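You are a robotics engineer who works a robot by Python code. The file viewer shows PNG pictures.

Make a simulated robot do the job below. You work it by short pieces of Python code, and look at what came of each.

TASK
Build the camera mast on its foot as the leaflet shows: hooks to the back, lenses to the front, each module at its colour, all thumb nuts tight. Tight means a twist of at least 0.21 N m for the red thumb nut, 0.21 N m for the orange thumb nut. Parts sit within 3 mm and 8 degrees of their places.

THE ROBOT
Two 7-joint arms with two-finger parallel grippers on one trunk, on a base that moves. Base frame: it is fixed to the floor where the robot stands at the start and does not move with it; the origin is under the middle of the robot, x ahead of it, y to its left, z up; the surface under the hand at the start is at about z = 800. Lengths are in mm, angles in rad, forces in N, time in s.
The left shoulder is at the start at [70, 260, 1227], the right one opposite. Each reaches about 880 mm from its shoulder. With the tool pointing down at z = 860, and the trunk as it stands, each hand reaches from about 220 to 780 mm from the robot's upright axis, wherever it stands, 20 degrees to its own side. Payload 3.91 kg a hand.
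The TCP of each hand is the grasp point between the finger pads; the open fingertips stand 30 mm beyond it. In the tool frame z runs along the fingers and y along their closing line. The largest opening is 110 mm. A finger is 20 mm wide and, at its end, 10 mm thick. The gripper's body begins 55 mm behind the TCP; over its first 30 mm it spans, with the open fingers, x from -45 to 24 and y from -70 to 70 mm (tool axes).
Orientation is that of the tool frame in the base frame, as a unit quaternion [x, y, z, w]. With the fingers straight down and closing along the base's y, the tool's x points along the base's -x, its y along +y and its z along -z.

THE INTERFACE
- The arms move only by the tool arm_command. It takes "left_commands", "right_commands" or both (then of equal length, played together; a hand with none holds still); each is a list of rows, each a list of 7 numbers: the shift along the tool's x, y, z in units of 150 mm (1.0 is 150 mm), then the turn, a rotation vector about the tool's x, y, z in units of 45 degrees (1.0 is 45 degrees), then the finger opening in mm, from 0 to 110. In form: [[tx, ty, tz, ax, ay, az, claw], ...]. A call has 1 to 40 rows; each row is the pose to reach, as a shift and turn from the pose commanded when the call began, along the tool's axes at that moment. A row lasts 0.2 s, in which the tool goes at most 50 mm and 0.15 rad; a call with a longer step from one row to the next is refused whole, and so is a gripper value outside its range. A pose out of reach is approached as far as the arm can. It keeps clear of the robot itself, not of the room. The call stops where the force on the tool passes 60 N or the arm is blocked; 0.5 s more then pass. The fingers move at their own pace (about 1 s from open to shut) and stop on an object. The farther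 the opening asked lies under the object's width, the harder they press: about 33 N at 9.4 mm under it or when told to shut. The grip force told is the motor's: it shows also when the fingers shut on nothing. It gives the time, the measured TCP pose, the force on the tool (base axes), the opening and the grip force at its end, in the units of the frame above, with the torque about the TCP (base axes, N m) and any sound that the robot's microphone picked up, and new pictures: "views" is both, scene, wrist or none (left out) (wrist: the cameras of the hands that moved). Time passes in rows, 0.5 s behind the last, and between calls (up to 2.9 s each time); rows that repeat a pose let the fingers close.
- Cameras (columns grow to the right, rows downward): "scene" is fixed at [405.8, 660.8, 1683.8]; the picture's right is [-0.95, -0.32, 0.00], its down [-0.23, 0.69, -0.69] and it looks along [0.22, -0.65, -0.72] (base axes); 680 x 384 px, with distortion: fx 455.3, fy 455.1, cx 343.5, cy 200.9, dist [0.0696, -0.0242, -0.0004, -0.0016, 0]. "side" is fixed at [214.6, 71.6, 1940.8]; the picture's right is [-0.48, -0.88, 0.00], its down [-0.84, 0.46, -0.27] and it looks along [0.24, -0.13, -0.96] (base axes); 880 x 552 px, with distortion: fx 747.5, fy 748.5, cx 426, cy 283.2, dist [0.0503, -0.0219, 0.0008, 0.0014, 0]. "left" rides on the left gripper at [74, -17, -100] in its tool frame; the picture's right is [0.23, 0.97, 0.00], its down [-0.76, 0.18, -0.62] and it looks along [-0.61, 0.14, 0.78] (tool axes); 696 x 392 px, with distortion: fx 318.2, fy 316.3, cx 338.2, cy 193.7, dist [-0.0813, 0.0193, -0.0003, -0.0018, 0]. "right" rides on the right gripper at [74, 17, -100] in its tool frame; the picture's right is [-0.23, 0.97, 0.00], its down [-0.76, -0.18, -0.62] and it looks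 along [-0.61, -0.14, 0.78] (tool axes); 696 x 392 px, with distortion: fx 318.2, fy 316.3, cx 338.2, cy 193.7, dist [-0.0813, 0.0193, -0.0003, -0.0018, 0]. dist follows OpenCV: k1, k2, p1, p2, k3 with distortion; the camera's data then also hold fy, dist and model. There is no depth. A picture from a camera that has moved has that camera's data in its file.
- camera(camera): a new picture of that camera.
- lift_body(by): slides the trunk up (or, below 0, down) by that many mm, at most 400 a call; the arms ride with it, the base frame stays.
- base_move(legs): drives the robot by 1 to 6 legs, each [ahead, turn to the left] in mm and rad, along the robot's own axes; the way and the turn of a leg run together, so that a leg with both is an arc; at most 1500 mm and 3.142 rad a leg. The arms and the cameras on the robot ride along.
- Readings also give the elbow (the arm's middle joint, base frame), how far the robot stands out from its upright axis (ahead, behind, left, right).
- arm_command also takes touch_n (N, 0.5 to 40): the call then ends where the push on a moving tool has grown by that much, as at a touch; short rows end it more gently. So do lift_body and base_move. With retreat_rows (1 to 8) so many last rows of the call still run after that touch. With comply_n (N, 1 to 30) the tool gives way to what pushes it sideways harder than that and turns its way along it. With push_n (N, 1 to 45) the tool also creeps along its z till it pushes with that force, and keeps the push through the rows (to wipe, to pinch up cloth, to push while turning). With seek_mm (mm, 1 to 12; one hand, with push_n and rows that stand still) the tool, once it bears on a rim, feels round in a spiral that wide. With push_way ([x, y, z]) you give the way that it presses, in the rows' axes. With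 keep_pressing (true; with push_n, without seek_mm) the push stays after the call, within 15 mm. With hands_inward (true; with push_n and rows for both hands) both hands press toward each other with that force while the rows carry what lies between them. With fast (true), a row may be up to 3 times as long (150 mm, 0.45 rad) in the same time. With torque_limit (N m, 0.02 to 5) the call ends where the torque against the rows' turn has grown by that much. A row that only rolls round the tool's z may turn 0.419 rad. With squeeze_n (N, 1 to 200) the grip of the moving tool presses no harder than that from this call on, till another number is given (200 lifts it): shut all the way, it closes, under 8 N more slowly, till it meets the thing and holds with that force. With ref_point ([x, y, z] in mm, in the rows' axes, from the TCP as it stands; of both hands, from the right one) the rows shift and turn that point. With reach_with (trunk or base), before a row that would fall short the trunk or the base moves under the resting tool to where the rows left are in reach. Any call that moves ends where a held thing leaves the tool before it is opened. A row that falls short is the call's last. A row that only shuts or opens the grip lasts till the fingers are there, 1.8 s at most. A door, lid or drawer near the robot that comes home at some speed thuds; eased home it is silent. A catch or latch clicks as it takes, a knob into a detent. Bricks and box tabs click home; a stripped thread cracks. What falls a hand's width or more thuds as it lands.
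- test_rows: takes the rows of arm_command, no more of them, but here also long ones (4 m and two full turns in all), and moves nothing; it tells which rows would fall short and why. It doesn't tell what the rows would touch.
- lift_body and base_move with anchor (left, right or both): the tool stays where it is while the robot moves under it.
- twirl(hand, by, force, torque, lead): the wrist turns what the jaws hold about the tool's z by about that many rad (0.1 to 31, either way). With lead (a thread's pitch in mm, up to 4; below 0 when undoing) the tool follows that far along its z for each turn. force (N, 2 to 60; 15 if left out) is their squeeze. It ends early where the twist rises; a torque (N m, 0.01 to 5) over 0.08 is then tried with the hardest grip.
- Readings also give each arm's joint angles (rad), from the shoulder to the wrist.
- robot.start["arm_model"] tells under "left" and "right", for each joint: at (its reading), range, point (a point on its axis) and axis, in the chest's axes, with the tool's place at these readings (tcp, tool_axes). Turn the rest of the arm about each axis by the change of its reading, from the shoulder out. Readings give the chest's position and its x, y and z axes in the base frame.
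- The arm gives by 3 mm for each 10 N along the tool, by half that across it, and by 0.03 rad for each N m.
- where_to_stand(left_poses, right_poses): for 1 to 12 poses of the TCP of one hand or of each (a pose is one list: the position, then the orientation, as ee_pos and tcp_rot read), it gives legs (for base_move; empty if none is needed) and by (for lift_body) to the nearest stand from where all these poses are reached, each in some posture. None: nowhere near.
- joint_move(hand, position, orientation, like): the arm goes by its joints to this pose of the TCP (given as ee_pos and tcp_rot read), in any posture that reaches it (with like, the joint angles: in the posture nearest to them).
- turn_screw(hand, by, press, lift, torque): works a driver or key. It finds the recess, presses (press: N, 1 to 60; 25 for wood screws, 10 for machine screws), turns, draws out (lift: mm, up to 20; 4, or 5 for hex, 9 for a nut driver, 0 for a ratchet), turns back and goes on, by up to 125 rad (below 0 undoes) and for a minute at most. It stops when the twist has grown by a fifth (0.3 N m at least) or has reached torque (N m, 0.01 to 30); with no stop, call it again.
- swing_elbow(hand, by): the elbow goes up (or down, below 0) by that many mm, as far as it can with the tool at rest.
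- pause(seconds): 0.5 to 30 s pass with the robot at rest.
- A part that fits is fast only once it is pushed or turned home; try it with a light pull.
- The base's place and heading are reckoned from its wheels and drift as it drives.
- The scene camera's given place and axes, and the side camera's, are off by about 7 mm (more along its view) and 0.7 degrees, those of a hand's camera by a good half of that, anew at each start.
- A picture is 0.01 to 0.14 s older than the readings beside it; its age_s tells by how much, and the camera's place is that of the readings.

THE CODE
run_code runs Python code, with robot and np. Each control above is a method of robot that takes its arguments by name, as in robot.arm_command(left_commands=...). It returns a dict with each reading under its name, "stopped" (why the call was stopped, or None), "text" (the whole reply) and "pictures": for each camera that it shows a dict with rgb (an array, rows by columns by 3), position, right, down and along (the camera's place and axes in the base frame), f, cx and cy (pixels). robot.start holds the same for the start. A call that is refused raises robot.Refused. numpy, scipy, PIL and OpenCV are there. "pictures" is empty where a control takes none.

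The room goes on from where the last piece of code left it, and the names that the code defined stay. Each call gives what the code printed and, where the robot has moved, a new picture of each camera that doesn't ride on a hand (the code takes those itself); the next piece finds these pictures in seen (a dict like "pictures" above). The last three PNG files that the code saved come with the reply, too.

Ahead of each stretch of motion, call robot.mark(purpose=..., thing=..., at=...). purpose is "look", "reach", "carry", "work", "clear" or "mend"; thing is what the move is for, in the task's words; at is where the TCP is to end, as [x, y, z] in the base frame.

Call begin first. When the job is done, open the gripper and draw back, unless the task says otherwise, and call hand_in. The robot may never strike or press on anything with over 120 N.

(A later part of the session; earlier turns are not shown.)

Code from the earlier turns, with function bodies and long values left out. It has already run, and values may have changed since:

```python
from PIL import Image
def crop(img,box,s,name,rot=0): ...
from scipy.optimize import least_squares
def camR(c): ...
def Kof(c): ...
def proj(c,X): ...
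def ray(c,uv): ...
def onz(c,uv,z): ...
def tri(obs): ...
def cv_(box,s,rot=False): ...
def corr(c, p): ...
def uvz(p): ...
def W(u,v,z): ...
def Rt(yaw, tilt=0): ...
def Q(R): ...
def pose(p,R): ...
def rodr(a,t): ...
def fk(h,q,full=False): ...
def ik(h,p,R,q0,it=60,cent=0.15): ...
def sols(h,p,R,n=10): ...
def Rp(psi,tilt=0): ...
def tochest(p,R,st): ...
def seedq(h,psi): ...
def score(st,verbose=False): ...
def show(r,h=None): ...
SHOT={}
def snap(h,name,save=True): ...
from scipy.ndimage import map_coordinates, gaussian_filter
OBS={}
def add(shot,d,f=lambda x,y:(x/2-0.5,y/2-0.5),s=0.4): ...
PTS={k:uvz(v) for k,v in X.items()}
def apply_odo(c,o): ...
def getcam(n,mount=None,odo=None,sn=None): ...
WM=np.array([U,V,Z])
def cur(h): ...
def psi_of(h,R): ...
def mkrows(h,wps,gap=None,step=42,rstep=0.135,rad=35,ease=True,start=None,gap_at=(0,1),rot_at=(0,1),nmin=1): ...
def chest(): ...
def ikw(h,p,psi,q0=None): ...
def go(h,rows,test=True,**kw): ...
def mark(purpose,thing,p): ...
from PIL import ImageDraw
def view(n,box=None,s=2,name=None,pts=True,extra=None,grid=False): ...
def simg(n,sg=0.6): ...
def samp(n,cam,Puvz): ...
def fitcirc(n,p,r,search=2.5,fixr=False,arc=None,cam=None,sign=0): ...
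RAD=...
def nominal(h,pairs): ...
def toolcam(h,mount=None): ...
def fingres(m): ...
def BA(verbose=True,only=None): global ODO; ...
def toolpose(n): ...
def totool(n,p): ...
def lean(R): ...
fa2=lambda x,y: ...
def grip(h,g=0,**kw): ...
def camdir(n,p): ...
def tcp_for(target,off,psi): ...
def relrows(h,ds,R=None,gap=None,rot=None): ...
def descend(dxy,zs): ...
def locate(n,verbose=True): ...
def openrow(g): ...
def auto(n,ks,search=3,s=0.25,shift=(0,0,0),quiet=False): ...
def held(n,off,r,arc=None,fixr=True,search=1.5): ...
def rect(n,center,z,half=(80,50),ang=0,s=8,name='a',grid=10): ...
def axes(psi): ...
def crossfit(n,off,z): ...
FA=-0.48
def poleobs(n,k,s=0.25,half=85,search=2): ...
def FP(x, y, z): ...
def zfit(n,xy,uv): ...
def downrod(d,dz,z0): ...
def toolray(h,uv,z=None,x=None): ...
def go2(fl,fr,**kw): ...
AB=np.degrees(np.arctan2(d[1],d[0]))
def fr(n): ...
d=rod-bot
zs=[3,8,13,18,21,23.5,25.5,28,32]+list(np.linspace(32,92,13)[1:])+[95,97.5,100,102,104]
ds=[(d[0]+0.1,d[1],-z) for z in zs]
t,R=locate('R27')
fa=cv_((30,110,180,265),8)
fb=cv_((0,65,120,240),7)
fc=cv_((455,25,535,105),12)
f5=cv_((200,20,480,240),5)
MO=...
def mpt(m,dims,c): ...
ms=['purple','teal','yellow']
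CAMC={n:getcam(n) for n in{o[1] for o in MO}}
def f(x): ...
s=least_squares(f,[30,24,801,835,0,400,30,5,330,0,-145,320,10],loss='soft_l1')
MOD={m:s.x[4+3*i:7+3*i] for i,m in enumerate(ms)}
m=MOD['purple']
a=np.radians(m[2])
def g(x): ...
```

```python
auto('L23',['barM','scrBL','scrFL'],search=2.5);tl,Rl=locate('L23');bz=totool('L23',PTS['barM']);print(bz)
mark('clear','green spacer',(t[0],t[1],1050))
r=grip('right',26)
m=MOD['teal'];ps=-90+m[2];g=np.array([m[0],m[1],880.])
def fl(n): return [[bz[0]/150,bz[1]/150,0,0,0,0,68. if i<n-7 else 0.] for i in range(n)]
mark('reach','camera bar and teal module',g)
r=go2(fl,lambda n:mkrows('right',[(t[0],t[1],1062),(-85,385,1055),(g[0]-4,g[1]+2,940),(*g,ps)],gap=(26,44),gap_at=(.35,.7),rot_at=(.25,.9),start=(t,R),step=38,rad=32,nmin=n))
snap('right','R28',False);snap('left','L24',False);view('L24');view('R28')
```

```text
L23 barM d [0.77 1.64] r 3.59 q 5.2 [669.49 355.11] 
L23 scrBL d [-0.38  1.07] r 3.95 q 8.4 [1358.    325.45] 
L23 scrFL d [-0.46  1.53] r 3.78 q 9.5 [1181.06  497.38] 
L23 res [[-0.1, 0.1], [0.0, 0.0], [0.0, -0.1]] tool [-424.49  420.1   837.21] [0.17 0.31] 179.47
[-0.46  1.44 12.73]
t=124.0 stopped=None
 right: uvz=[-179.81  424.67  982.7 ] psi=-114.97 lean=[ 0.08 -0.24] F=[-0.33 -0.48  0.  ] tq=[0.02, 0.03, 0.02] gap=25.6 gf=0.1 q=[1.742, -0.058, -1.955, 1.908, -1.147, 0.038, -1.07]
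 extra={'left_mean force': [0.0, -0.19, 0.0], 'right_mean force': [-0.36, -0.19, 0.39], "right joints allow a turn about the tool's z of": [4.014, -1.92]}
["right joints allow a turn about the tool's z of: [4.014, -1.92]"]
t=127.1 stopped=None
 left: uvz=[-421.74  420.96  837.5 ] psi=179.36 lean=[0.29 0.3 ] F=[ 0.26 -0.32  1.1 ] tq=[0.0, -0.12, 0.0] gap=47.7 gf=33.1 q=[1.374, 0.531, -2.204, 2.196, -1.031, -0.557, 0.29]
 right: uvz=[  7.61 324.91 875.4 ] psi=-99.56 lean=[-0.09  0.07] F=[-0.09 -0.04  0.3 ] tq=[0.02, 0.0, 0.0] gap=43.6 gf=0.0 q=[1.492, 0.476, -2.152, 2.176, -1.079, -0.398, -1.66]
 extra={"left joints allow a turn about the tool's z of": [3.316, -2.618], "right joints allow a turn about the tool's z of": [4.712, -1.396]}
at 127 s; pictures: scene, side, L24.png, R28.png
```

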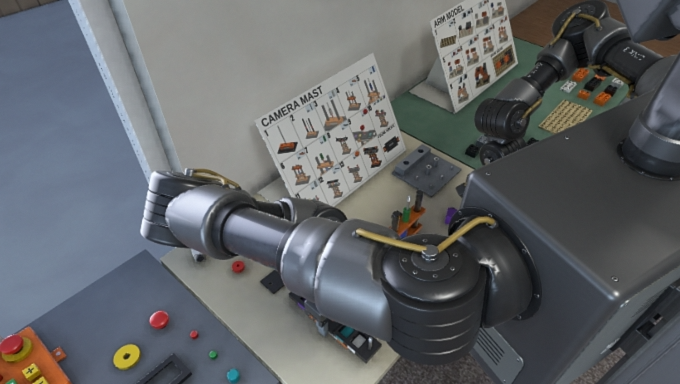

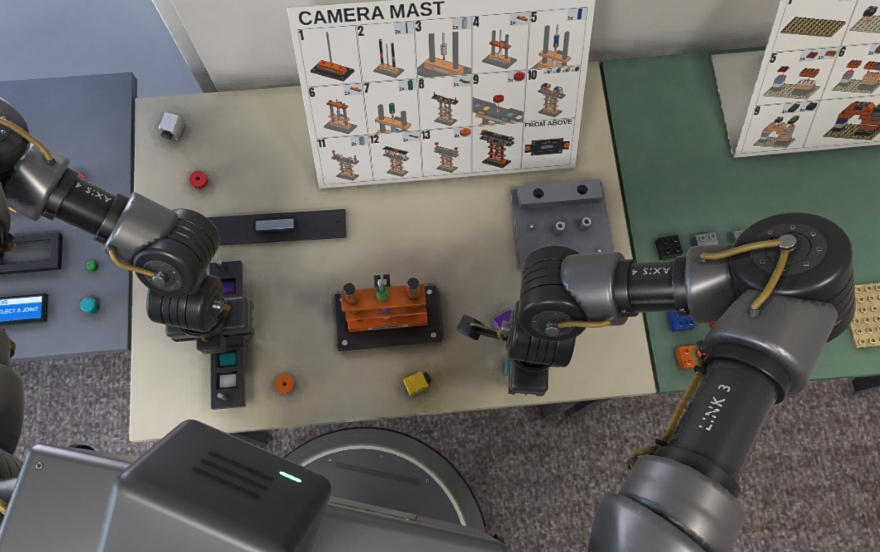

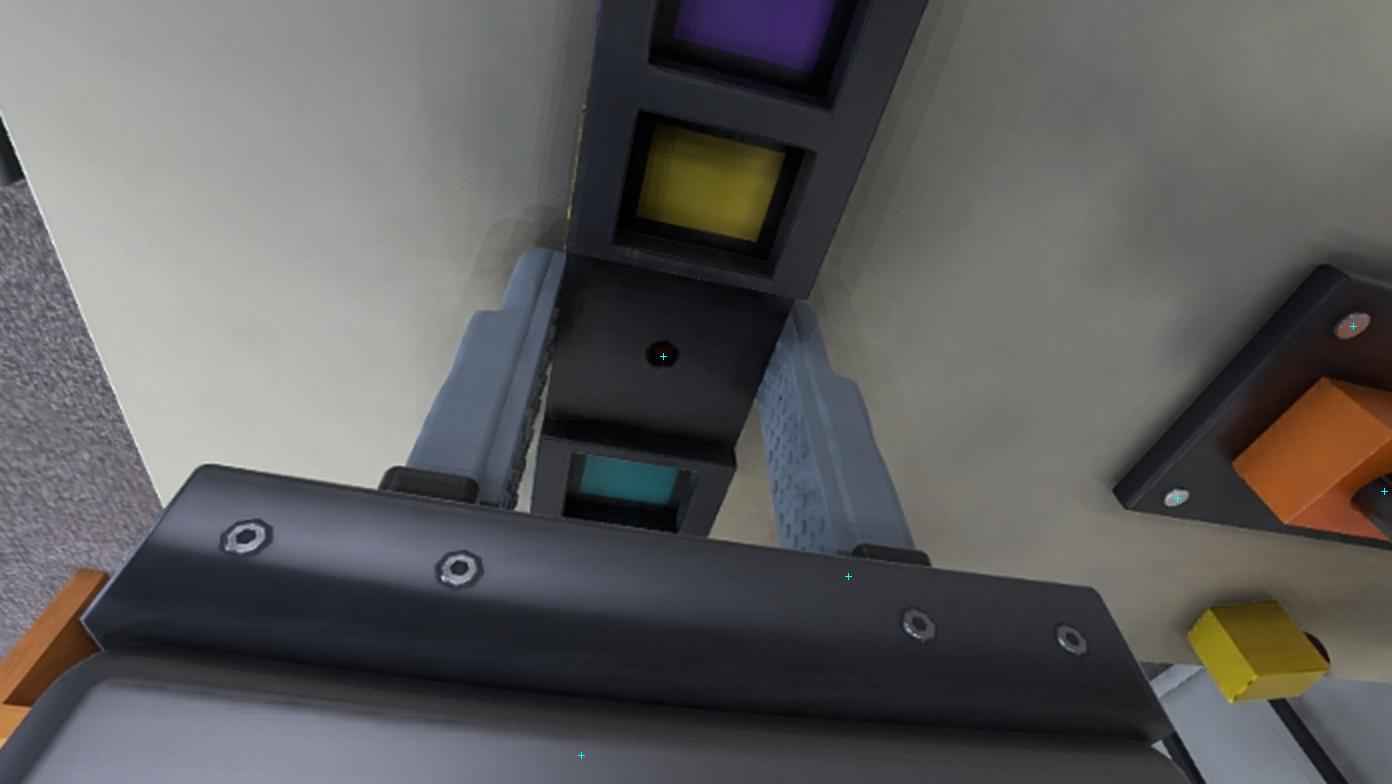

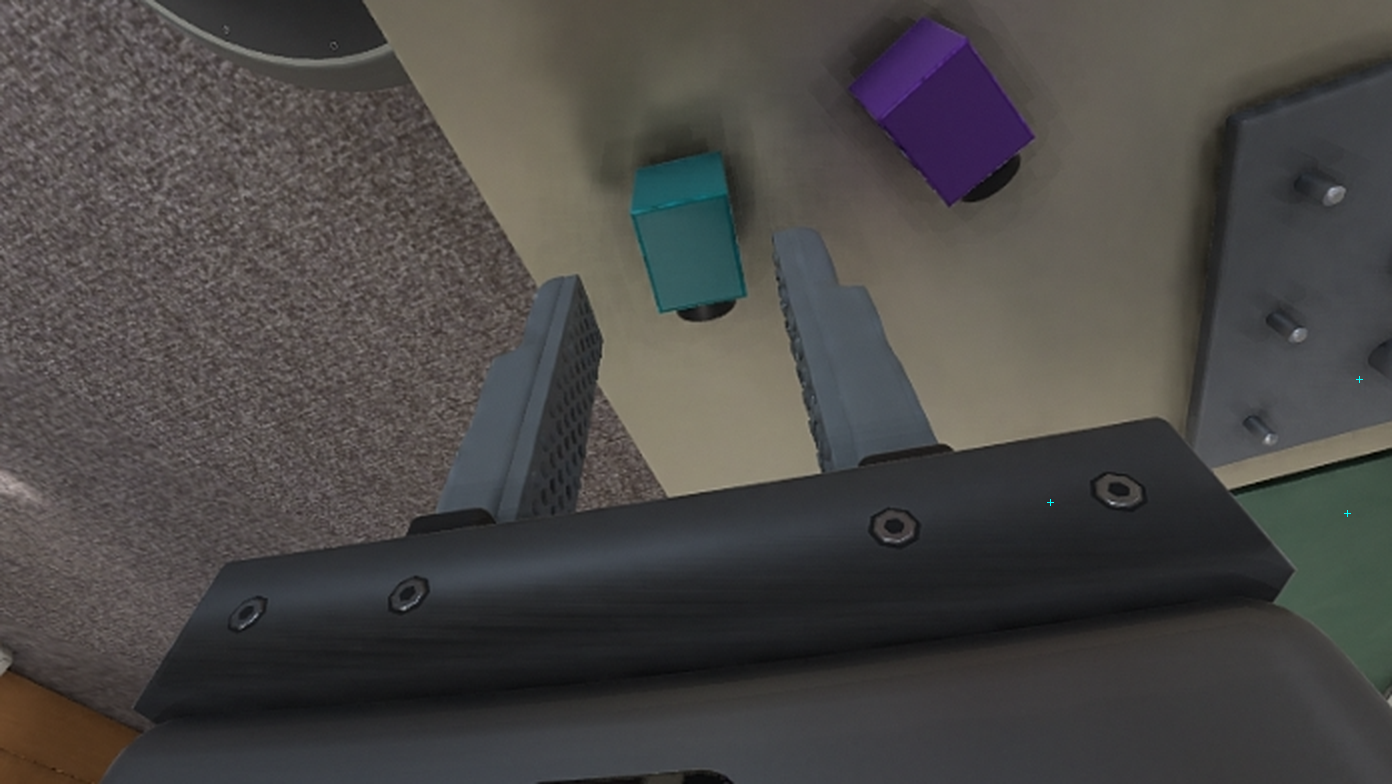

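```python
def edgefit(n,model,x0,free=None,rng_=(4,2.5,1.5,1.5),cam=None,verbose=True,minq=4,prior=None):
    """model(x)-> list of 3D segments (table frame). ICP on colour edges."""
    cam=cam or getcam(n);I=simg(n);x=np.array(x0,float);free=list(range(len(x))) if free is None else free
    segs=model(x);cnt=[max(3,int(np.linalg.norm(np.diff(proj(cam,np.array(s)@WM),axis=0))/2.5)) for s in segs]
    def pts(x): return np.vstack([np.array(a)+(np.array(b)-np.array(a))*np.linspace(.12,.88,k)[:,None] for (a,b),k in zip(model(x),cnt)])
    for rr in rng_:
        P3=pts(x);px=proj(cam,P3@WM)
        tg=np.vstack([np.tile((np.array(b)-np.array(a))/np.linalg.norm(np.array(b)-np.array(a)),(k,1)) for (a,b),k in zip(model(x),cnt)])
        d=proj(cam,(P3+tg*.2)@WM)-px;d/=np.linalg.norm(d,axis=1)[:,None];nr=np.stack([-d[:,1],d[:,0]],1)
        ss=np.arange(-rr-.75,rr+.76,.25);G=0
        for o in(-1,0,1):
            q=px[:,None]+nr[:,None]*ss[None,:,None]+d[:,None]*o
            G=G+np.stack([map_coordinates(I[...,k],[q[...,1],q[...,0]],order=1,mode='nearest') for k in range(3)],-1)/3
        g=np.linalg.norm(G[:,4:]-G[:,:-4],axis=2);sc=ss[2:-2];i=np.clip(g.argmax(1),1,len(sc)-2);ar=np.arange(len(i))
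        a_,b_,c_=g[ar,i-1],g[ar,i],g[ar,i+1];off=sc[i]+np.clip(.25*.5*(a_-c_)/(a_-2*b_+c_-1e-9),-.25,.25)
        ok=(b_>minq)&(px[:,0]>2)&(px[:,0]<I.shape[1]-3)&(px[:,1]>2)&(px[:,1]<I.shape[0]-3)
        tp=px+nr*off[:,None]
        def f(y):
            xx=x.copy();xx[free]=y;r=(((proj(cam,pts(xx)@WM)-tp)*nr).sum(1))[ok]
            return r if prior is None else np.r_[r,prior(xx)]
        s=least_squares(f,x[free],loss='cauchy',f_scale=.4);x[free]=s.x
    if verbose: print(n,'fit',x,'n',ok.sum(),'/',len(ok),'med %.2f'%np.median(np.abs(s.fun)))
    return x
def draw(n,segs,box,s=8,name='a'):
    cam=getcam(n);im=Image.fromarray(SHOT[n]['rgb']).crop(box);im=im.resize((int(im.width*s),int(im.height*s)),Image.LANCZOS);d=ImageDraw.Draw(im)
    for a,b in segs:
        p=(proj(cam,np.linspace(a,b,12)@WM)+.5-box[:2])*s
        for q in p: d.ellipse([q[0]-1,q[1]-1,q[0]+1,q[1]+1],fill=(0,255,255))
    im.save(name+'.png')
def frame(x):
    a=np.radians(x[2]);c,s=np.cos(a),np.sin(a)
    return lambda p,q,z:np.array([x[0]+p*c-q*s,x[1]+p*s+q*c,x[3]+z])
def rectsegs(F,p0,p1,q0,q1,z,which='0123'):
    c=[F(p0,q0,z),F(p1,q0,z),F(p1,q1,z),F(p0,q1,z)];return [(c[int(i)],c[(int(i)+1)%4]) for i in which]
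auto('L24',['scrBL','scrFL','barM'],search=2.5);tl,Rl=locate('L24')
# bar frame: p along +v now (purple side +), q to the left; x[3]= rim top
def barm(x):
    F=frame(x);pw,pd,hw=x[4:7]
    return rectsegs(F,40-pw,40+pw,-pd,pd,0)+rectsegs(F,72-pw,72+pw,-pd,pd,0,'3')+[(F(26,-hw,0),F(66,-hw,0)),(F(26,hw,0),F(66,hw,0)),(F(-26,-hw,0),F(-45,-hw,0))]+[(F(-40+pw,-pd,0),F(-40+pw,pd,0))]
xb=edgefit('L24',barm,[*PTS['barM'][:2],AB,PTS['barM'][2]+6,12.6,15.6,24],minq=2)
draw('L24',barm(xb),(250,0,480,280),5)
print(totool('L24',PTS['barM']),totool('L24',frame(xb)(0,0,0)),totool('L24',frame(xb)(100,0,0)))
c,r_,q,px=fitcirc('L24',PTS['barM'],3.6,1.5);print(totool('L24',c),r_)
```

```text
L24 scrBL d [-0.27  0.12] r 3.98 q 8.0 [1353.01  325.95] 
L24 scrFL d [-0.35 -0.01] r 3.87 q 9.4 [1176.59  498.07] 
L24 barM d [-0.41  0.4 ] r 3.61 q 4.9 [662.15 354.6 ] 
L24 res [[-0.0, 0.0], [0.1, -0.1], [-0.0, 0.0]] tool [-422.89  420.48  837.47] [0.04 0.29] 179.49
L24 fit [-422.83  419.65   89.53  831.77   12.81   15.5    23.8 ] n 285 / 285 med 0.16
[-0.85 -0.12 12.99] [-0.86  0.07  5.69] [99.14  0.    6.21]
[-0.83 -0.12 12.99] 3.615321243962469
at 127 s; pictures: a.png
```

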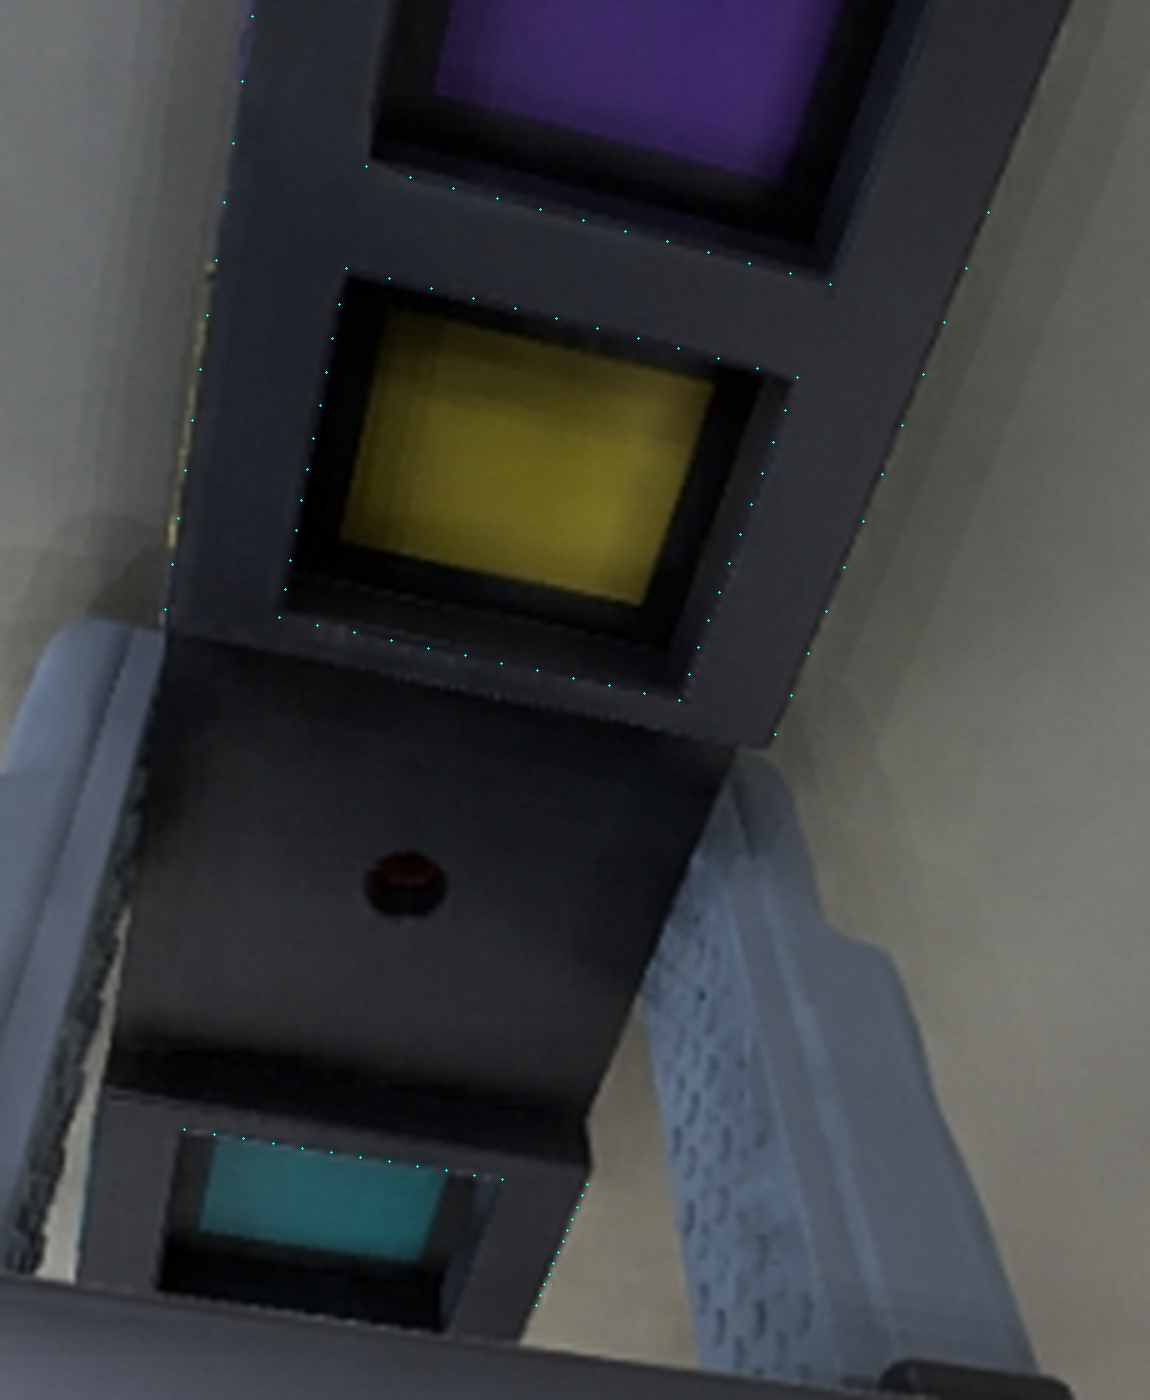

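```python
BOFF=np.array([-0.85,0,37.2]);psl=270+FA+0.04
tg=tcp_for(PTS['rodtop']+(0,0,12),BOFF,psl);print(tg)
f=cv_((160,0,520,260),4);print('thread start z',zfit('R27',PTS['rodtop']+(-2.7,1.2,0),f(733,786)))
mark('carry','camera bar',tg)
r=go('left',mkrows('left',[(tl[0],tl[1],885),(-385,470,1000),(-335,475,1066),(tg[0]-20,tg[1]+6,1064),(*tg,psl,-0.29,0)],rot_at=(.12,.9),start=(tl,Rl),step=34,rad=40))
snap('left','L25',False);view('L25')
```

```text
[-180.38  424.01 1058.86]
thread start z (np.float64(995.7), np.float64(2.46))
t=131.1 stopped=None
 left: uvz=[-180.46  424.15 1058.1 ] psi=-90.42 lean=[-0.17  0.38] F=[-0.05 -0.13 -1.8 ] tq=[0.02, -0.03, 0.01] gap=47.7 gf=33.1 q=[1.906, -0.024, -1.855, 1.976, -1.178, 0.194, 2.288]
 extra={"left joints allow a turn about the tool's z of": [5.411, -0.698]}
["left joints allow a turn about the tool's z of: [5.411, -0.698]"]
at 131 s; pictures: scene, side, L25.png
```

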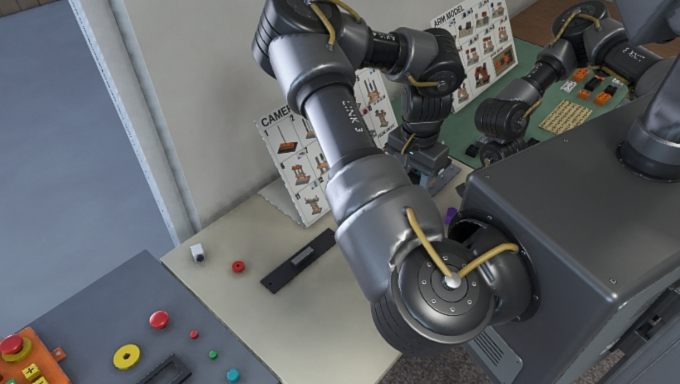

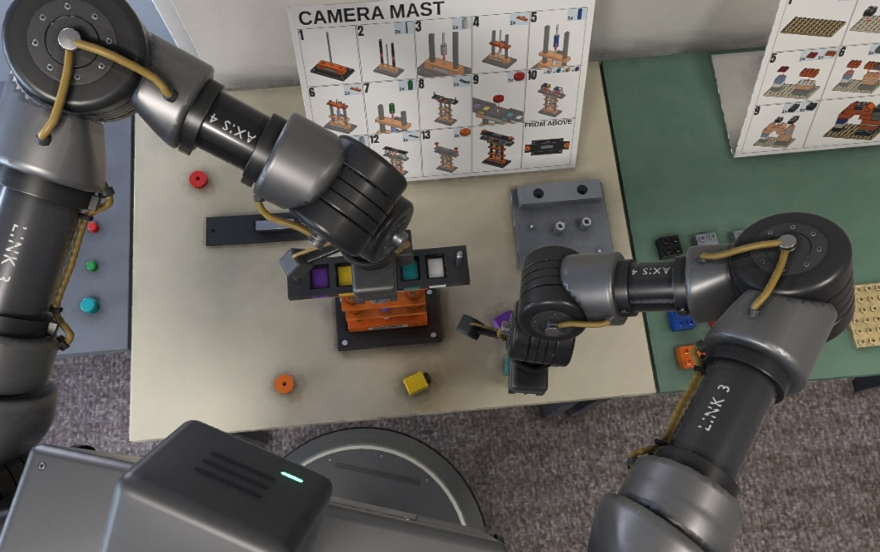

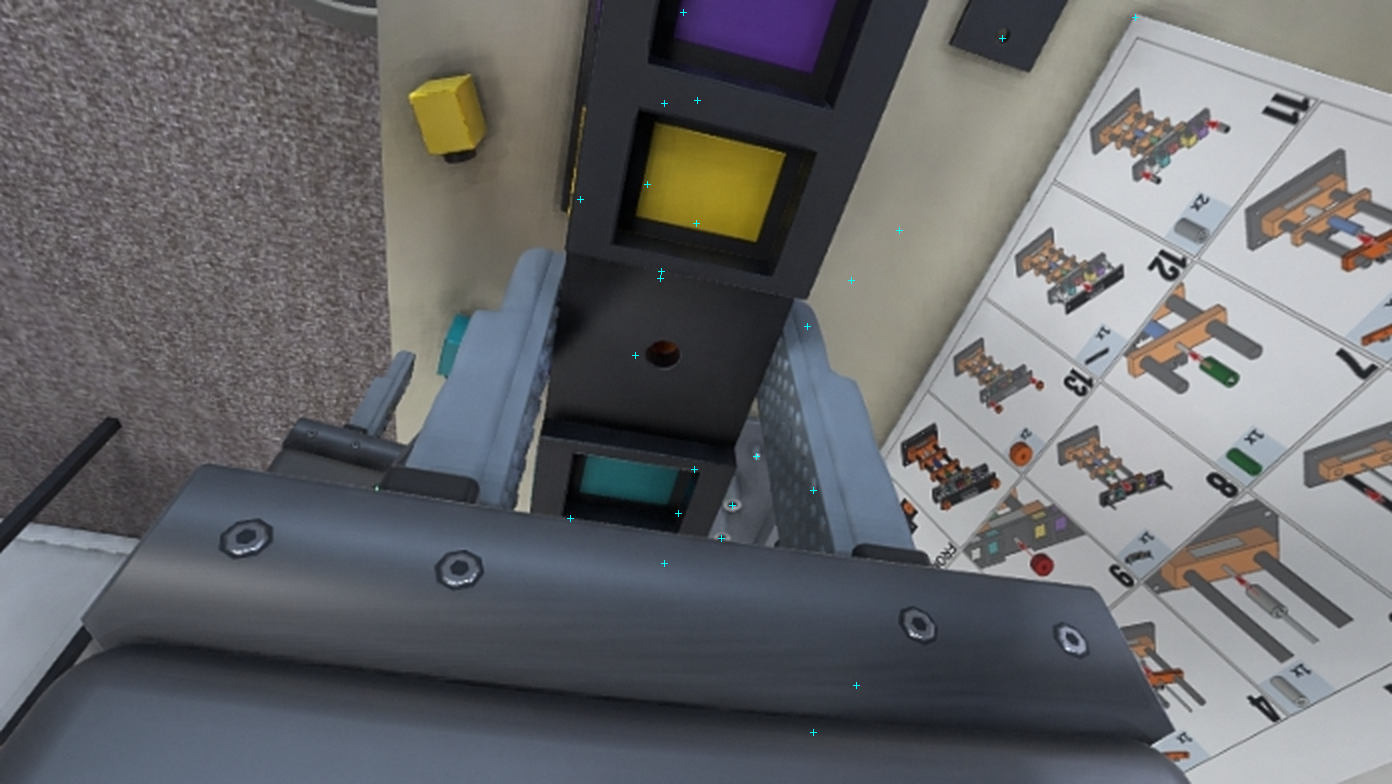

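```python
# leaflet grid crossings as landmarks
BLf=np.array([-271.5,651,804.4]);TLf=np.array([-269.9,801.9,1063.8]);TRf=np.array([150.4,795.8,1063.4])
e1=(TRf-TLf)/np.linalg.norm(TRf-TLf);e2=TLf-BLf;e2-=e1*(e2@e1);e2/=np.linalg.norm(e2);en=np.cross(e1,e2)
def onleaf(n,uv):
    c=getcam(n);o=uvz(c['position']);d=uvz(ray(c,uv)[0]);return o+d*((BLf-o)@en)/(d@en)
def crossing(n,p,w=7,sr=3.5):
    cam=getcam(n);g=np.arange(-sr,sr+.01,.25);l=np.r_[np.linspace(-w,-2.5,8),np.linspace(2.5,w,8)];out=[]
    for a,b in((e1,e2),(e2,e1)):
        I=samp(n,cam,p+g[:,None,None]*a+l[None,:,None]*b).mean(2);pr=np.median(I,axis=1);dk=np.clip(np.percentile(pr,75)-pr,0,None);dk=np.clip(dk-.35*dk.max(),0,None)
        out.append((dk*g).sum()/(dk.sum()+1e-9))
    q=p+out[0]*e1+out[1]*e2;return q,proj(cam,q@WM)[0]
G={'g1':(1202,259),'g2':(1102,380),'g3':(1056,183),'g4':(988,297)}
for k,uv in G.items():
    PTS[k]=onleaf('L25',(uv[0]/2-.5,uv[1]/2-.5));print(k,PTS[k],(PTS[k]-BLf)@e1,(PTS[k]-BLf)@e2)
for n in['L25','R19','R22','L16','L20','L21','R12','R16','R17','S2','R26']:
    if n=='S2': continue
    for k in G:
        p0=proj(getcam(n),PTS[k]@WM)[0];cam=getcam(n)
        if not(12<p0[0]<684 and 12<p0[1]<300) or (PTS[k]@WM-cam['position'])@cam['along']<60: continue
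        I=samp(n,cam,PTS[k]+np.array([4*e1+4*e2,4*e1-4*e2,-4*e1+4*e2,-4*e1-4*e2]))
        q,px=crossing(n,PTS[k]);print(n,k,((q-PTS[k])@e1).round(2),((q-PTS[k])@e2).round(2),(px+.5)*2,I.mean(1).round())
```

```text
g1 [-185.23  698.9   888.8 ] 85.48081741829752 97.74253834710673
g2 [-104.16  697.02  887.52] 166.5794445512656 96.34053300147023
g3 [-184.18  654.67  812.81] 87.25300921809885 9.822235461883116
g4 [-105.06  653.72  813.07] 166.37919563696963 10.21843598801773
L25 g1 1.6 -2.45 [1195.29  259.21] [205. 184. 206. 177.]
L25 g2 1.44 -1.43 [1098.37  380.36] [195.  90. 202. 182.]
L25 g3 -0.03 -1.96 [1053.22  181.44] [201. 187. 202. 189.]
L25 g4 1.66 -2.11 [984.21 297.34] [181. 171. 194. 177.]
R19 g2 2.56 -1.47 [1289.12  165.07] [144. 126. 156. 141.]
R19 g4 2.72 -2.34 [1104.01  131.91] [136. 145. 160. 150.]
L16 g2 2.54 -2.1 [1166.36  108.38] [172. 142. 196. 171.]
L16 g4 2.41 -2.06 [1043.52   73.5 ] [158. 158. 176. 161.]
L21 g3 -0.1 -1.49 [77.   41.99] [186. 175. 186. 174.]
R16 g4 2.56 -2.11 [1041.61   42.24] [121. 140. 152. 141.]
at 131 s; pictures: none, as the robot has not moved
```

```python
for k,dd in dict(g1=(1.6,-2.4),g2=(2.2,-1.7),g3=(0,-1.7),g4=(2.3,-2.1)).items(): PTS[k]=PTS[k]+dd[0]*e1+dd[1]*e2
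for n,k in [('L25','g1'),('L25','g2'),('L25','g3'),('L25','g4'),('R19','g2'),('R19','g4'),('L16','g2'),('L16','g4'),('L21','g3'),('R16','g4'),('L20','g3'),('L20','g1')]:
    p0=proj(getcam(n),PTS[k]@WM)[0]
    if not(8<p0[0]<688 and 8<p0[1]<300): print(n,k,'out');continue
    q,px=crossing(n,PTS[k]);OBS[(n,k)]=(px,0.4);print(n,k,((q-PTS[k])@e1).round(2),((q-PTS[k])@e2).round(2))
for k in G:
    if sum(1 for s,kk in OBS if kk==k)<2: [OBS.pop(o) for o in list(OBS) if o[1]==k]
RAD['covR']=3.3;auto('L25',['covR','grey1'],search=2.5)
OBS[('L25','leafBL')]=(np.array((1135/2-.5,15/2-.5)),0.7);OBS[('L25','peg')]=(np.array((756.5/2-.5,456.5/2-.5)),0.6)
def modsegs(n,x,dims=(30,24,30),cam=None,skip=()):
    """visible edges of a module; x=(u,v,yaw,ztop)"""
    F=frame(x);D,Wd,H=dims;o=uvz((cam or getcam(n))['position']);segs=[]
    c={(i,j,k):F(i*D/2,j*Wd/2,-H*(1-k)) for i in(-1,1) for j in(-1,1) for k in(0,1)}
    vis={}
    for f_,nn in(((1,0),F(1,0,0)),((-1,0),F(-1,0,0)),((0,1),F(0,1,0)),((0,-1),F(0,-1,0))):
        vis[f_]=(o-F(f_[0]*D/2,f_[1]*Wd/2,0))@(nn-F(0,0,0))>2
    for i in(-1,1):
        if i==-1 or True: segs.append(('t%+d0'%i,c[i,-1,1],c[i,1,1]))
        if vis[(i,0)] and i==-1: segs.append(('b%+d0'%i,c[i,-1,0],c[i,1,0]))
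        segs.append(('t0%+d'%i,c[-1,i,1],c[1,i,1]))
        if vis[(0,i)]: segs.append(('b0%+d'%i,c[-1,i,0],c[1,i,0]))
        for j in(-1,1):
            if vis[(i,0)]!=vis[(0,j)] and i==-1 or (i==1 and vis[(0,j)] and not vis[(1,0)]): segs.append(('v%+d%+d'%(i,j),c[i,j,0],c[i,j,1]))
    return [s for s in segs if s[0] not in skip]
def modfit(n,x0,free=(0,1,2),skip=(),**kw):
    keys=[s[0] for s in modsegs(n,x0,skip=skip)];cam=getcam(n)
    def model(x):
        F=frame(x);out=[]
        for k in keys:
            import re;t_,a,b=re.match(r'([tbv])([+-]?\d)([+-]?\d)',k).groups();a=int(a);b=int(b)
            if t_=='v': out.append((F(a*15,b*12,-30),F(a*15,b*12,0)))
            else:
                z=0 if t_=='t' else -30
                out.append((F(a*15,-12,z),F(a*15,12,z)) if a else (F(-15,b*12,z),F(15,b*12,z)))
        return out
    x=edgefit(n,model,x0,list(free),**kw);return x,model(x)
y0=[*MOD['yellow'],831.0]
for n in['L21','R26','L20','R20','L24','L25']:
    x,_=modfit(n,y0);OBS[(n,'yel')]=(proj(getcam(n),frame(x)(0,0,-8)@WM)[0],0.35)
sd=BA(only=['L25','L21','L20','R19','R16']);tl,Rl=toolpose('L25');print(tl,lean(Rl),psi_of('left',Rl))
bot=tl+uvz(Rl@BOFF);print('bottom hole',bot,'rod',PTS['rodtop'],'to go',PTS['rodtop']-bot)
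# fixed-camera cross-check on the pocket floors
SHOT['S3']=dict(seen['side']);SHOT['S3']['hand']='side'
ctr=tl+uvz(Rl@np.array([-0.85,0,13.0]))
def floors(x):
    F=frame(x);return sum([rectsegs(F,p-9.5,p+9.5,-12.5,12.5,0) for p in(-72,72)],[])+rectsegs(F,40-9.5,40+9.5,-12.5,12.5,0,'012')
xs=edgefit('S3',floors,[ctr[0],ctr[1],FA,ctr[2]+0.3],[0,1,2],rng_=(2,1.5,1));print('side says',xs[:2]-ctr[:2])
xs0=edgefit('S2',lambda x:sum([rectsegs(frame(x),p-9.5,p+9.5,-12.5,12.5,0) for p in(-72,72,40,-40)],[]),[*PTS['barM'][:2],AB,PTS['barM'][2]+.3],[0,1,2],rng_=(2,1.5,1));print('side on table',xs0[:2]-PTS['barM'][:2])
draw('S3',floors(xs),(270,220,490,320),6)
```

```text
L25 g1 0.48 -1.98
L25 g2 3.18 -2.58
L25 g3 -0.07 -0.25
L25 g4 -0.6 -0.03
R19 g2 0.5 -1.83
R19 g4 0.65 -0.26
L16 g2 2.4 -1.94
L16 g4 1.31 -0.55
L21 g3 0.06 0.22
R16 g4 0.64 -0.02
L20 g3 out
L20 g1 out
L25 covR d [-1.44  0.06] r 3.42 q 4.2 [1004.24   35.85] 
L25 grey1 d [-1.48 -0.15] r 2.83 q 7.9 [732.48 504.17] 
L21 fit [-146.46  316.85   19.16  831.  ] n 78 / 79 med 0.22
R26 fit [-145.83  316.13   18.78  831.  ] n 56 / 56 med 0.23
L20 fit [-146.    316.42   19.98  831.  ] n 60 / 60 med 0.22
R20 fit [-144.95  316.44   19.37  831.  ] n 83 / 83 med 0.21
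L24 fit [-143.43  315.32   17.22  831.  ] n 96 / 96 med 0.47
L25 fit [-146.46  316.27   19.45  831.  ] n 68 / 68 med 0.21
left [ 2.15 -4.29 -5.22] [-0.61  0.24  0.22] sd [0.28 0.56 0.75] [0.08 0.07 0.07]
right [-1.18  1.42 -2.29] [-0.21  0.02 -0.01] sd [0.19 0.46 0.82] [0.07 0.06 0.06]
L25 rms 0.50 (array([ 0.15, -0.  ,  0.34]), array([-0.09, -0.  ,  0.  ])) [('g2', [1.5, -0.9])]
L21 rms 0.19 (array([-0.02,  0.03, -0.49]), array([ 0.  ,  0.02, -0.02])) []
L20 rms 0.18 (array([-0.08, -0.19, -0.03]), array([-0.02,  0.05, -0.12])) []
R19 rms 0.38 (array([-0.09,  0.54,  0.42]), array([-0.02, -0.02,  0.06])) [('g2', [-0.2, 1.0])]
R16 rms 0.02 (array([-0.96, -0.08, -0.37]), array([ 0.  , -0.1 ,  0.01])) []
[-181.41  424.8  1059.38] [-0.03  0.25] 269.45956435978445
bottom hole [-180.57  424.95 1022.18] rod [-179.67  424.02 1009.78] to go [  0.9   -0.93 -12.4 ]
S3 fit [-179.87  424.1    -0.1  1046.68] n 67 / 71 med 0.38
side says [ 0.7  -0.74]
S2 fit [-423.09  419.39   89.43  824.86] n 84 / 84 med 0.36
side on table [ 0.02 -0.6 ]
at 131 s; pictures: a.png
```

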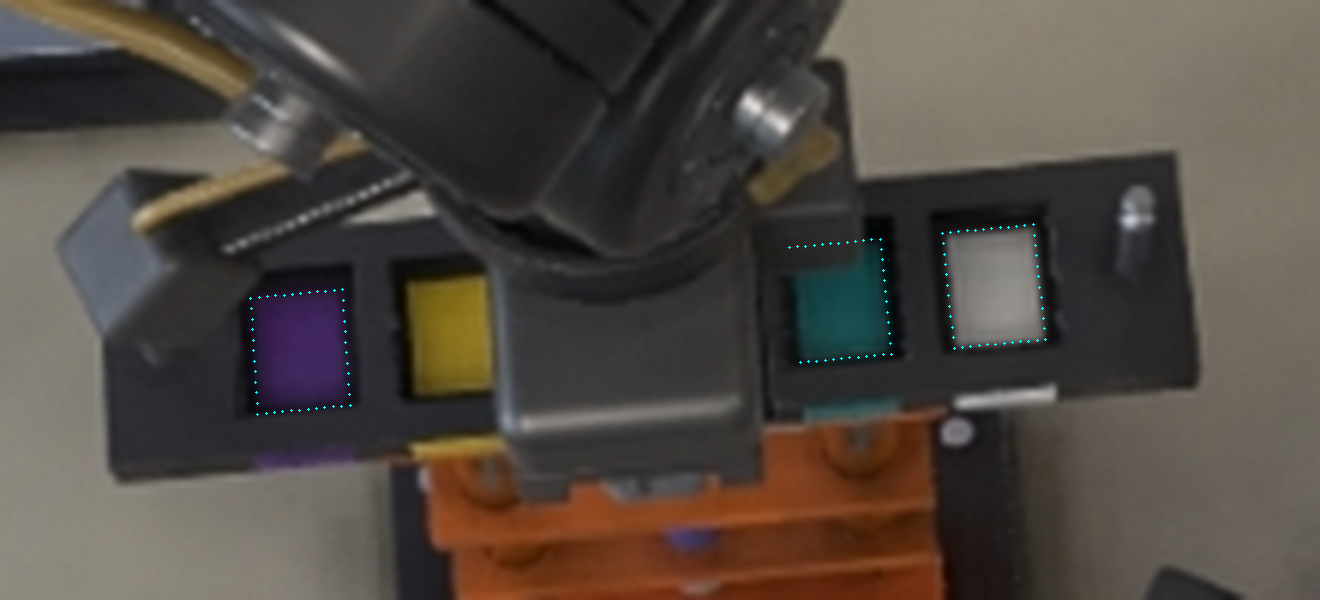

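```python
for o in [o for o in OBS if o[1]=='g2']+[('L24','yel')]: OBS.pop(o)
zs=[3,7,10,12.5,15,18,22,26,29,31.5,34,37,41,45,48,50.5,53,55,57,59]
ds=[(0.55,-0.9,-z) for z in zs]
mark('carry','camera bar',tl+(0.55,-0.9,-53))
r=go('left',relrows('left',ds,Rl,rot=(-0.2,0.2,0)),touch_n=12)
snap('left','L26',False);view('L26',pts=False)
```

```text
t=133.9 stopped=stopped in row 11 (left hand): the force on the tool changed by as much as was asked; the commanded pose now lies on the row's line, as far along as the tool got
 left: uvz=[-179.61  422.33 1032.  ] psi=-90.52 lean=[-0.51  0.06] F=[-0.06  0.85  0.4 ] tq=[-0.02, -0.04, -0.03] gap=47.7 gf=32.3 q=[1.85, -0.042, -1.887, 1.951, -1.173, 0.147, 2.274]
 extra={"left joints allow a turn about the tool's z of": [5.411, -0.698], 'stopped in row 11 (left hand)': "the force on the tool changed by as much as was asked; the commanded pose now lies on the row's line, as far along as the tool got"}
["left joints allow a turn about the tool's z of: [5.411, -0.698]", "stopped in row 11 (left hand): the force on the tool changed by as much as was asked; the commanded pose now lies on the row's line, as far along as the tool got"]
at 134 s; pictures: scene, side, L26.png
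```

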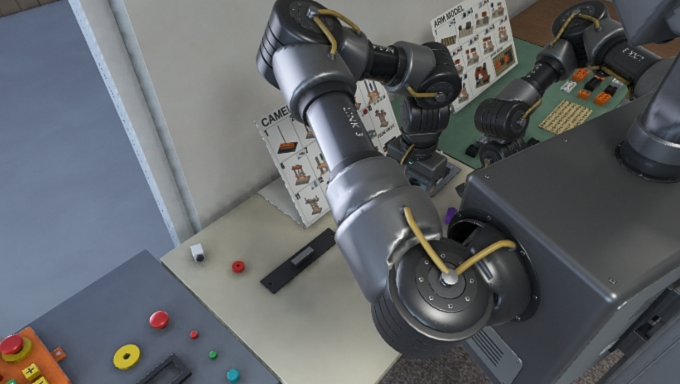

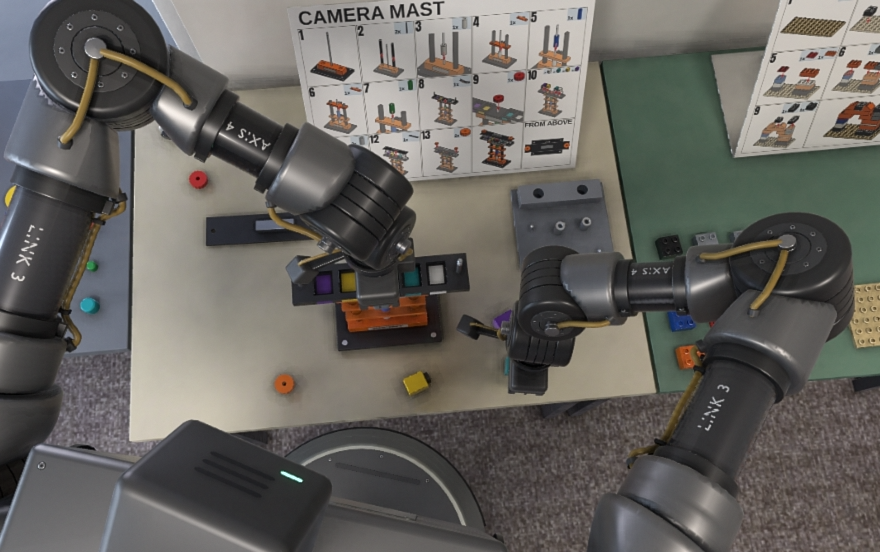

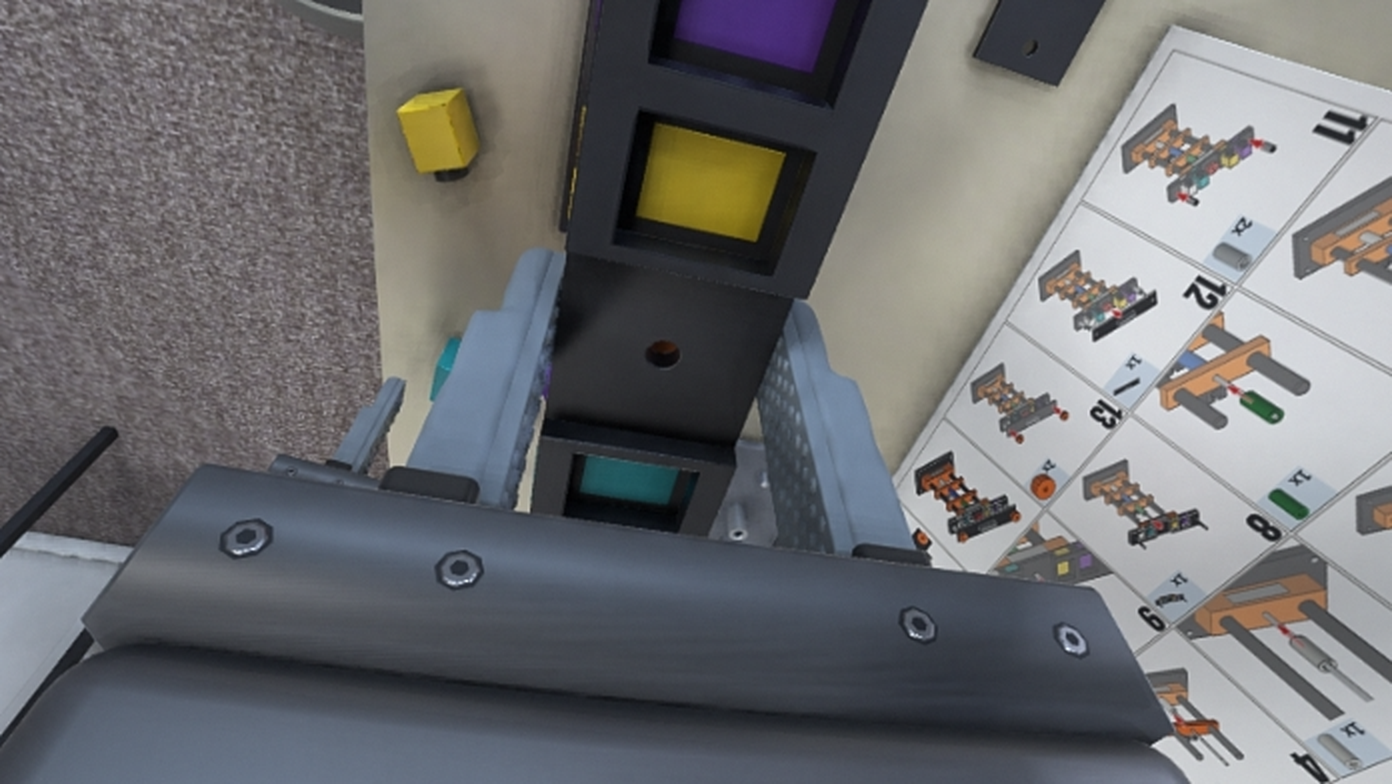

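```python
def leafobs(n,ks=('g3','g4')):
    for k in ks:
        p0=proj(getcam(n),PTS[k]@WM)[0]
        if 8<p0[0]<688 and 8<p0[1]<300: OBS[(n,k)]=(crossing(n,PTS[k])[1],0.4)
auto('L26',['covR','grey1'],search=2.5,quiet=True);leafobs('L26');OBS[('L26','leafBL')]=(np.array((1172/2-.5,25/2-.5)),0.7)
x,_=modfit('L26',y0);OBS[('L26','yel')]=(proj(getcam('L26'),frame(x)(0,0,-8)@WM)[0],0.35)
locate('L25');tl,Rl=locate('L26');ctr=tl+uvz(Rl@np.array([-0.85,0,13.0]));print(ctr,PTS['rodtop']-ctr)
SHOT['S4']=dict(seen['side']);SHOT['S4']['hand']='side'
xs=edgefit('S4',floors,[ctr[0],ctr[1],FA,ctr[2]+0.3],[0,1,2],rng_=(2,1.5,1));print('side says',xs[:2]-ctr[:2])
view('L26',(310,155,355,200),20,'a',pts=False)
```

```text
L26 grey1 d [1.16 0.21] r 2.63 q 8.6 [738.21 533.93] REJECTED
L26 fit [-145.08  316.49   19.09  831.  ] n 75 / 75 med 0.21
L25 res [[0.2, -0.0], [-0.2, 0.1], [-0.2, -0.0], [-0.1, 0.1], [0.6, 0.0], [0.3, -0.6], [0.2, 0.0]] tool [-181.25  424.67 1059.37] [-0.05  0.27] 269.44
L26 res [[-0.1, -0.0], [0.3, -0.2], [-0.3, 0.1], [0.3, 0.4], [0.1, -0.0]] tool [-179.53  423.14 1033.16] [-0.48  0.03] 269.45
[-178.79  423.14 1020.15] [ -0.88   0.88 -10.37]
S4 fit [-178.92  422.98   -0.16 1020.45] n 62 / 66 med 0.35
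side says [-0.12 -0.16]
at 134 s; pictures: a.png
```

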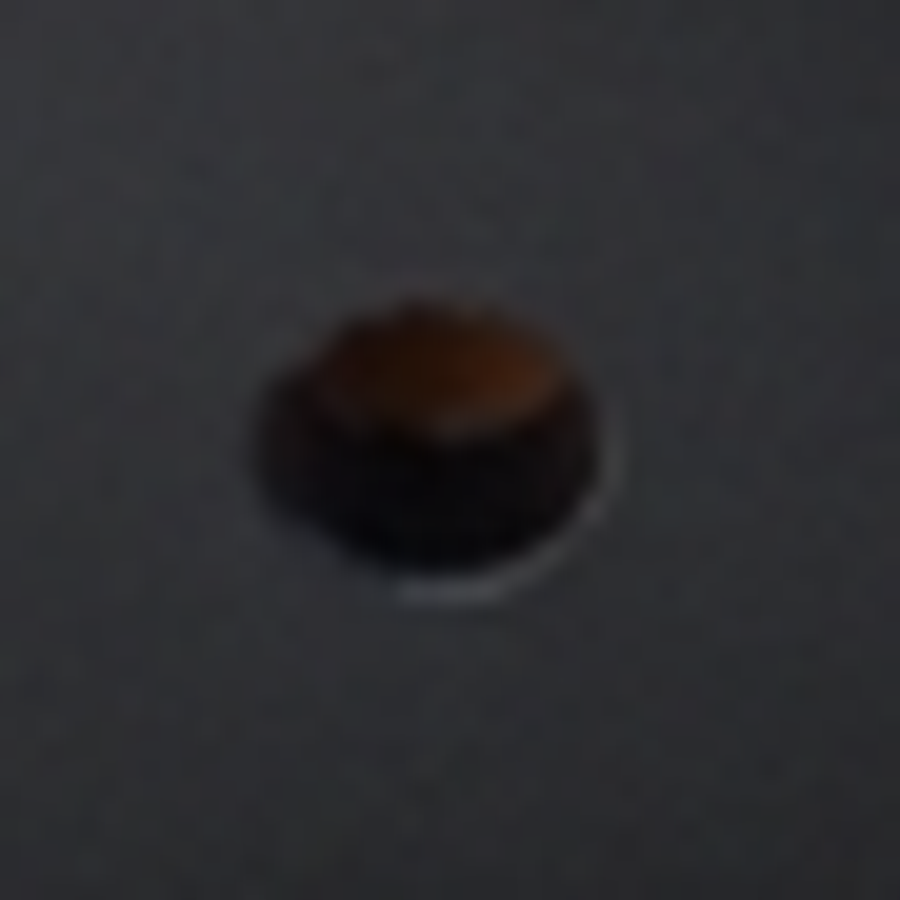

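```python
zs=[-0.5,0,1.5,3.5,5.5,7.5,10,14,18,21,23.5,26,28,30,32]
ds=[(-0.85,0.85,-z) for z in zs]
mark('carry','camera bar',tl+(-0.85,0.85,-27))
r=go('left',relrows('left',ds,Rl,rot=(0,-0.15,0)),touch_n=12)
snap('left','L27',False);view('L27',pts=False)
```

```text
t=137.3 stopped=stopped in row 15 (left hand): the force on the tool changed by as much as was asked; the commanded pose now lies on the row's line, as far along as the tool got
 left: uvz=[-179.64  422.87 1008.8 ] psi=-90.52 lean=[-0.41 -0.01] F=[-0.86 -0.29  0.8 ] tq=[-0.03, 0.03, 0.01] gap=47.7 gf=33.3 q=[1.798, -0.049, -1.918, 1.932, -1.164, 0.094, 2.258]
 extra={"left joints allow a turn about the tool's z of": [5.411, -0.698], 'stopped in row 15 (left hand)': "the force on the tool changed by as much as was asked; the commanded pose now lies on the row's line, as far along as the tool got"}
["left joints allow a turn about the tool's z of: [5.411, -0.698]", "stopped in row 15 (left hand): the force on the tool changed by as much as was asked; the commanded pose now lies on the row's line, as far along as the tool got"]
at 137 s; pictures: scene, side, L27.png
```

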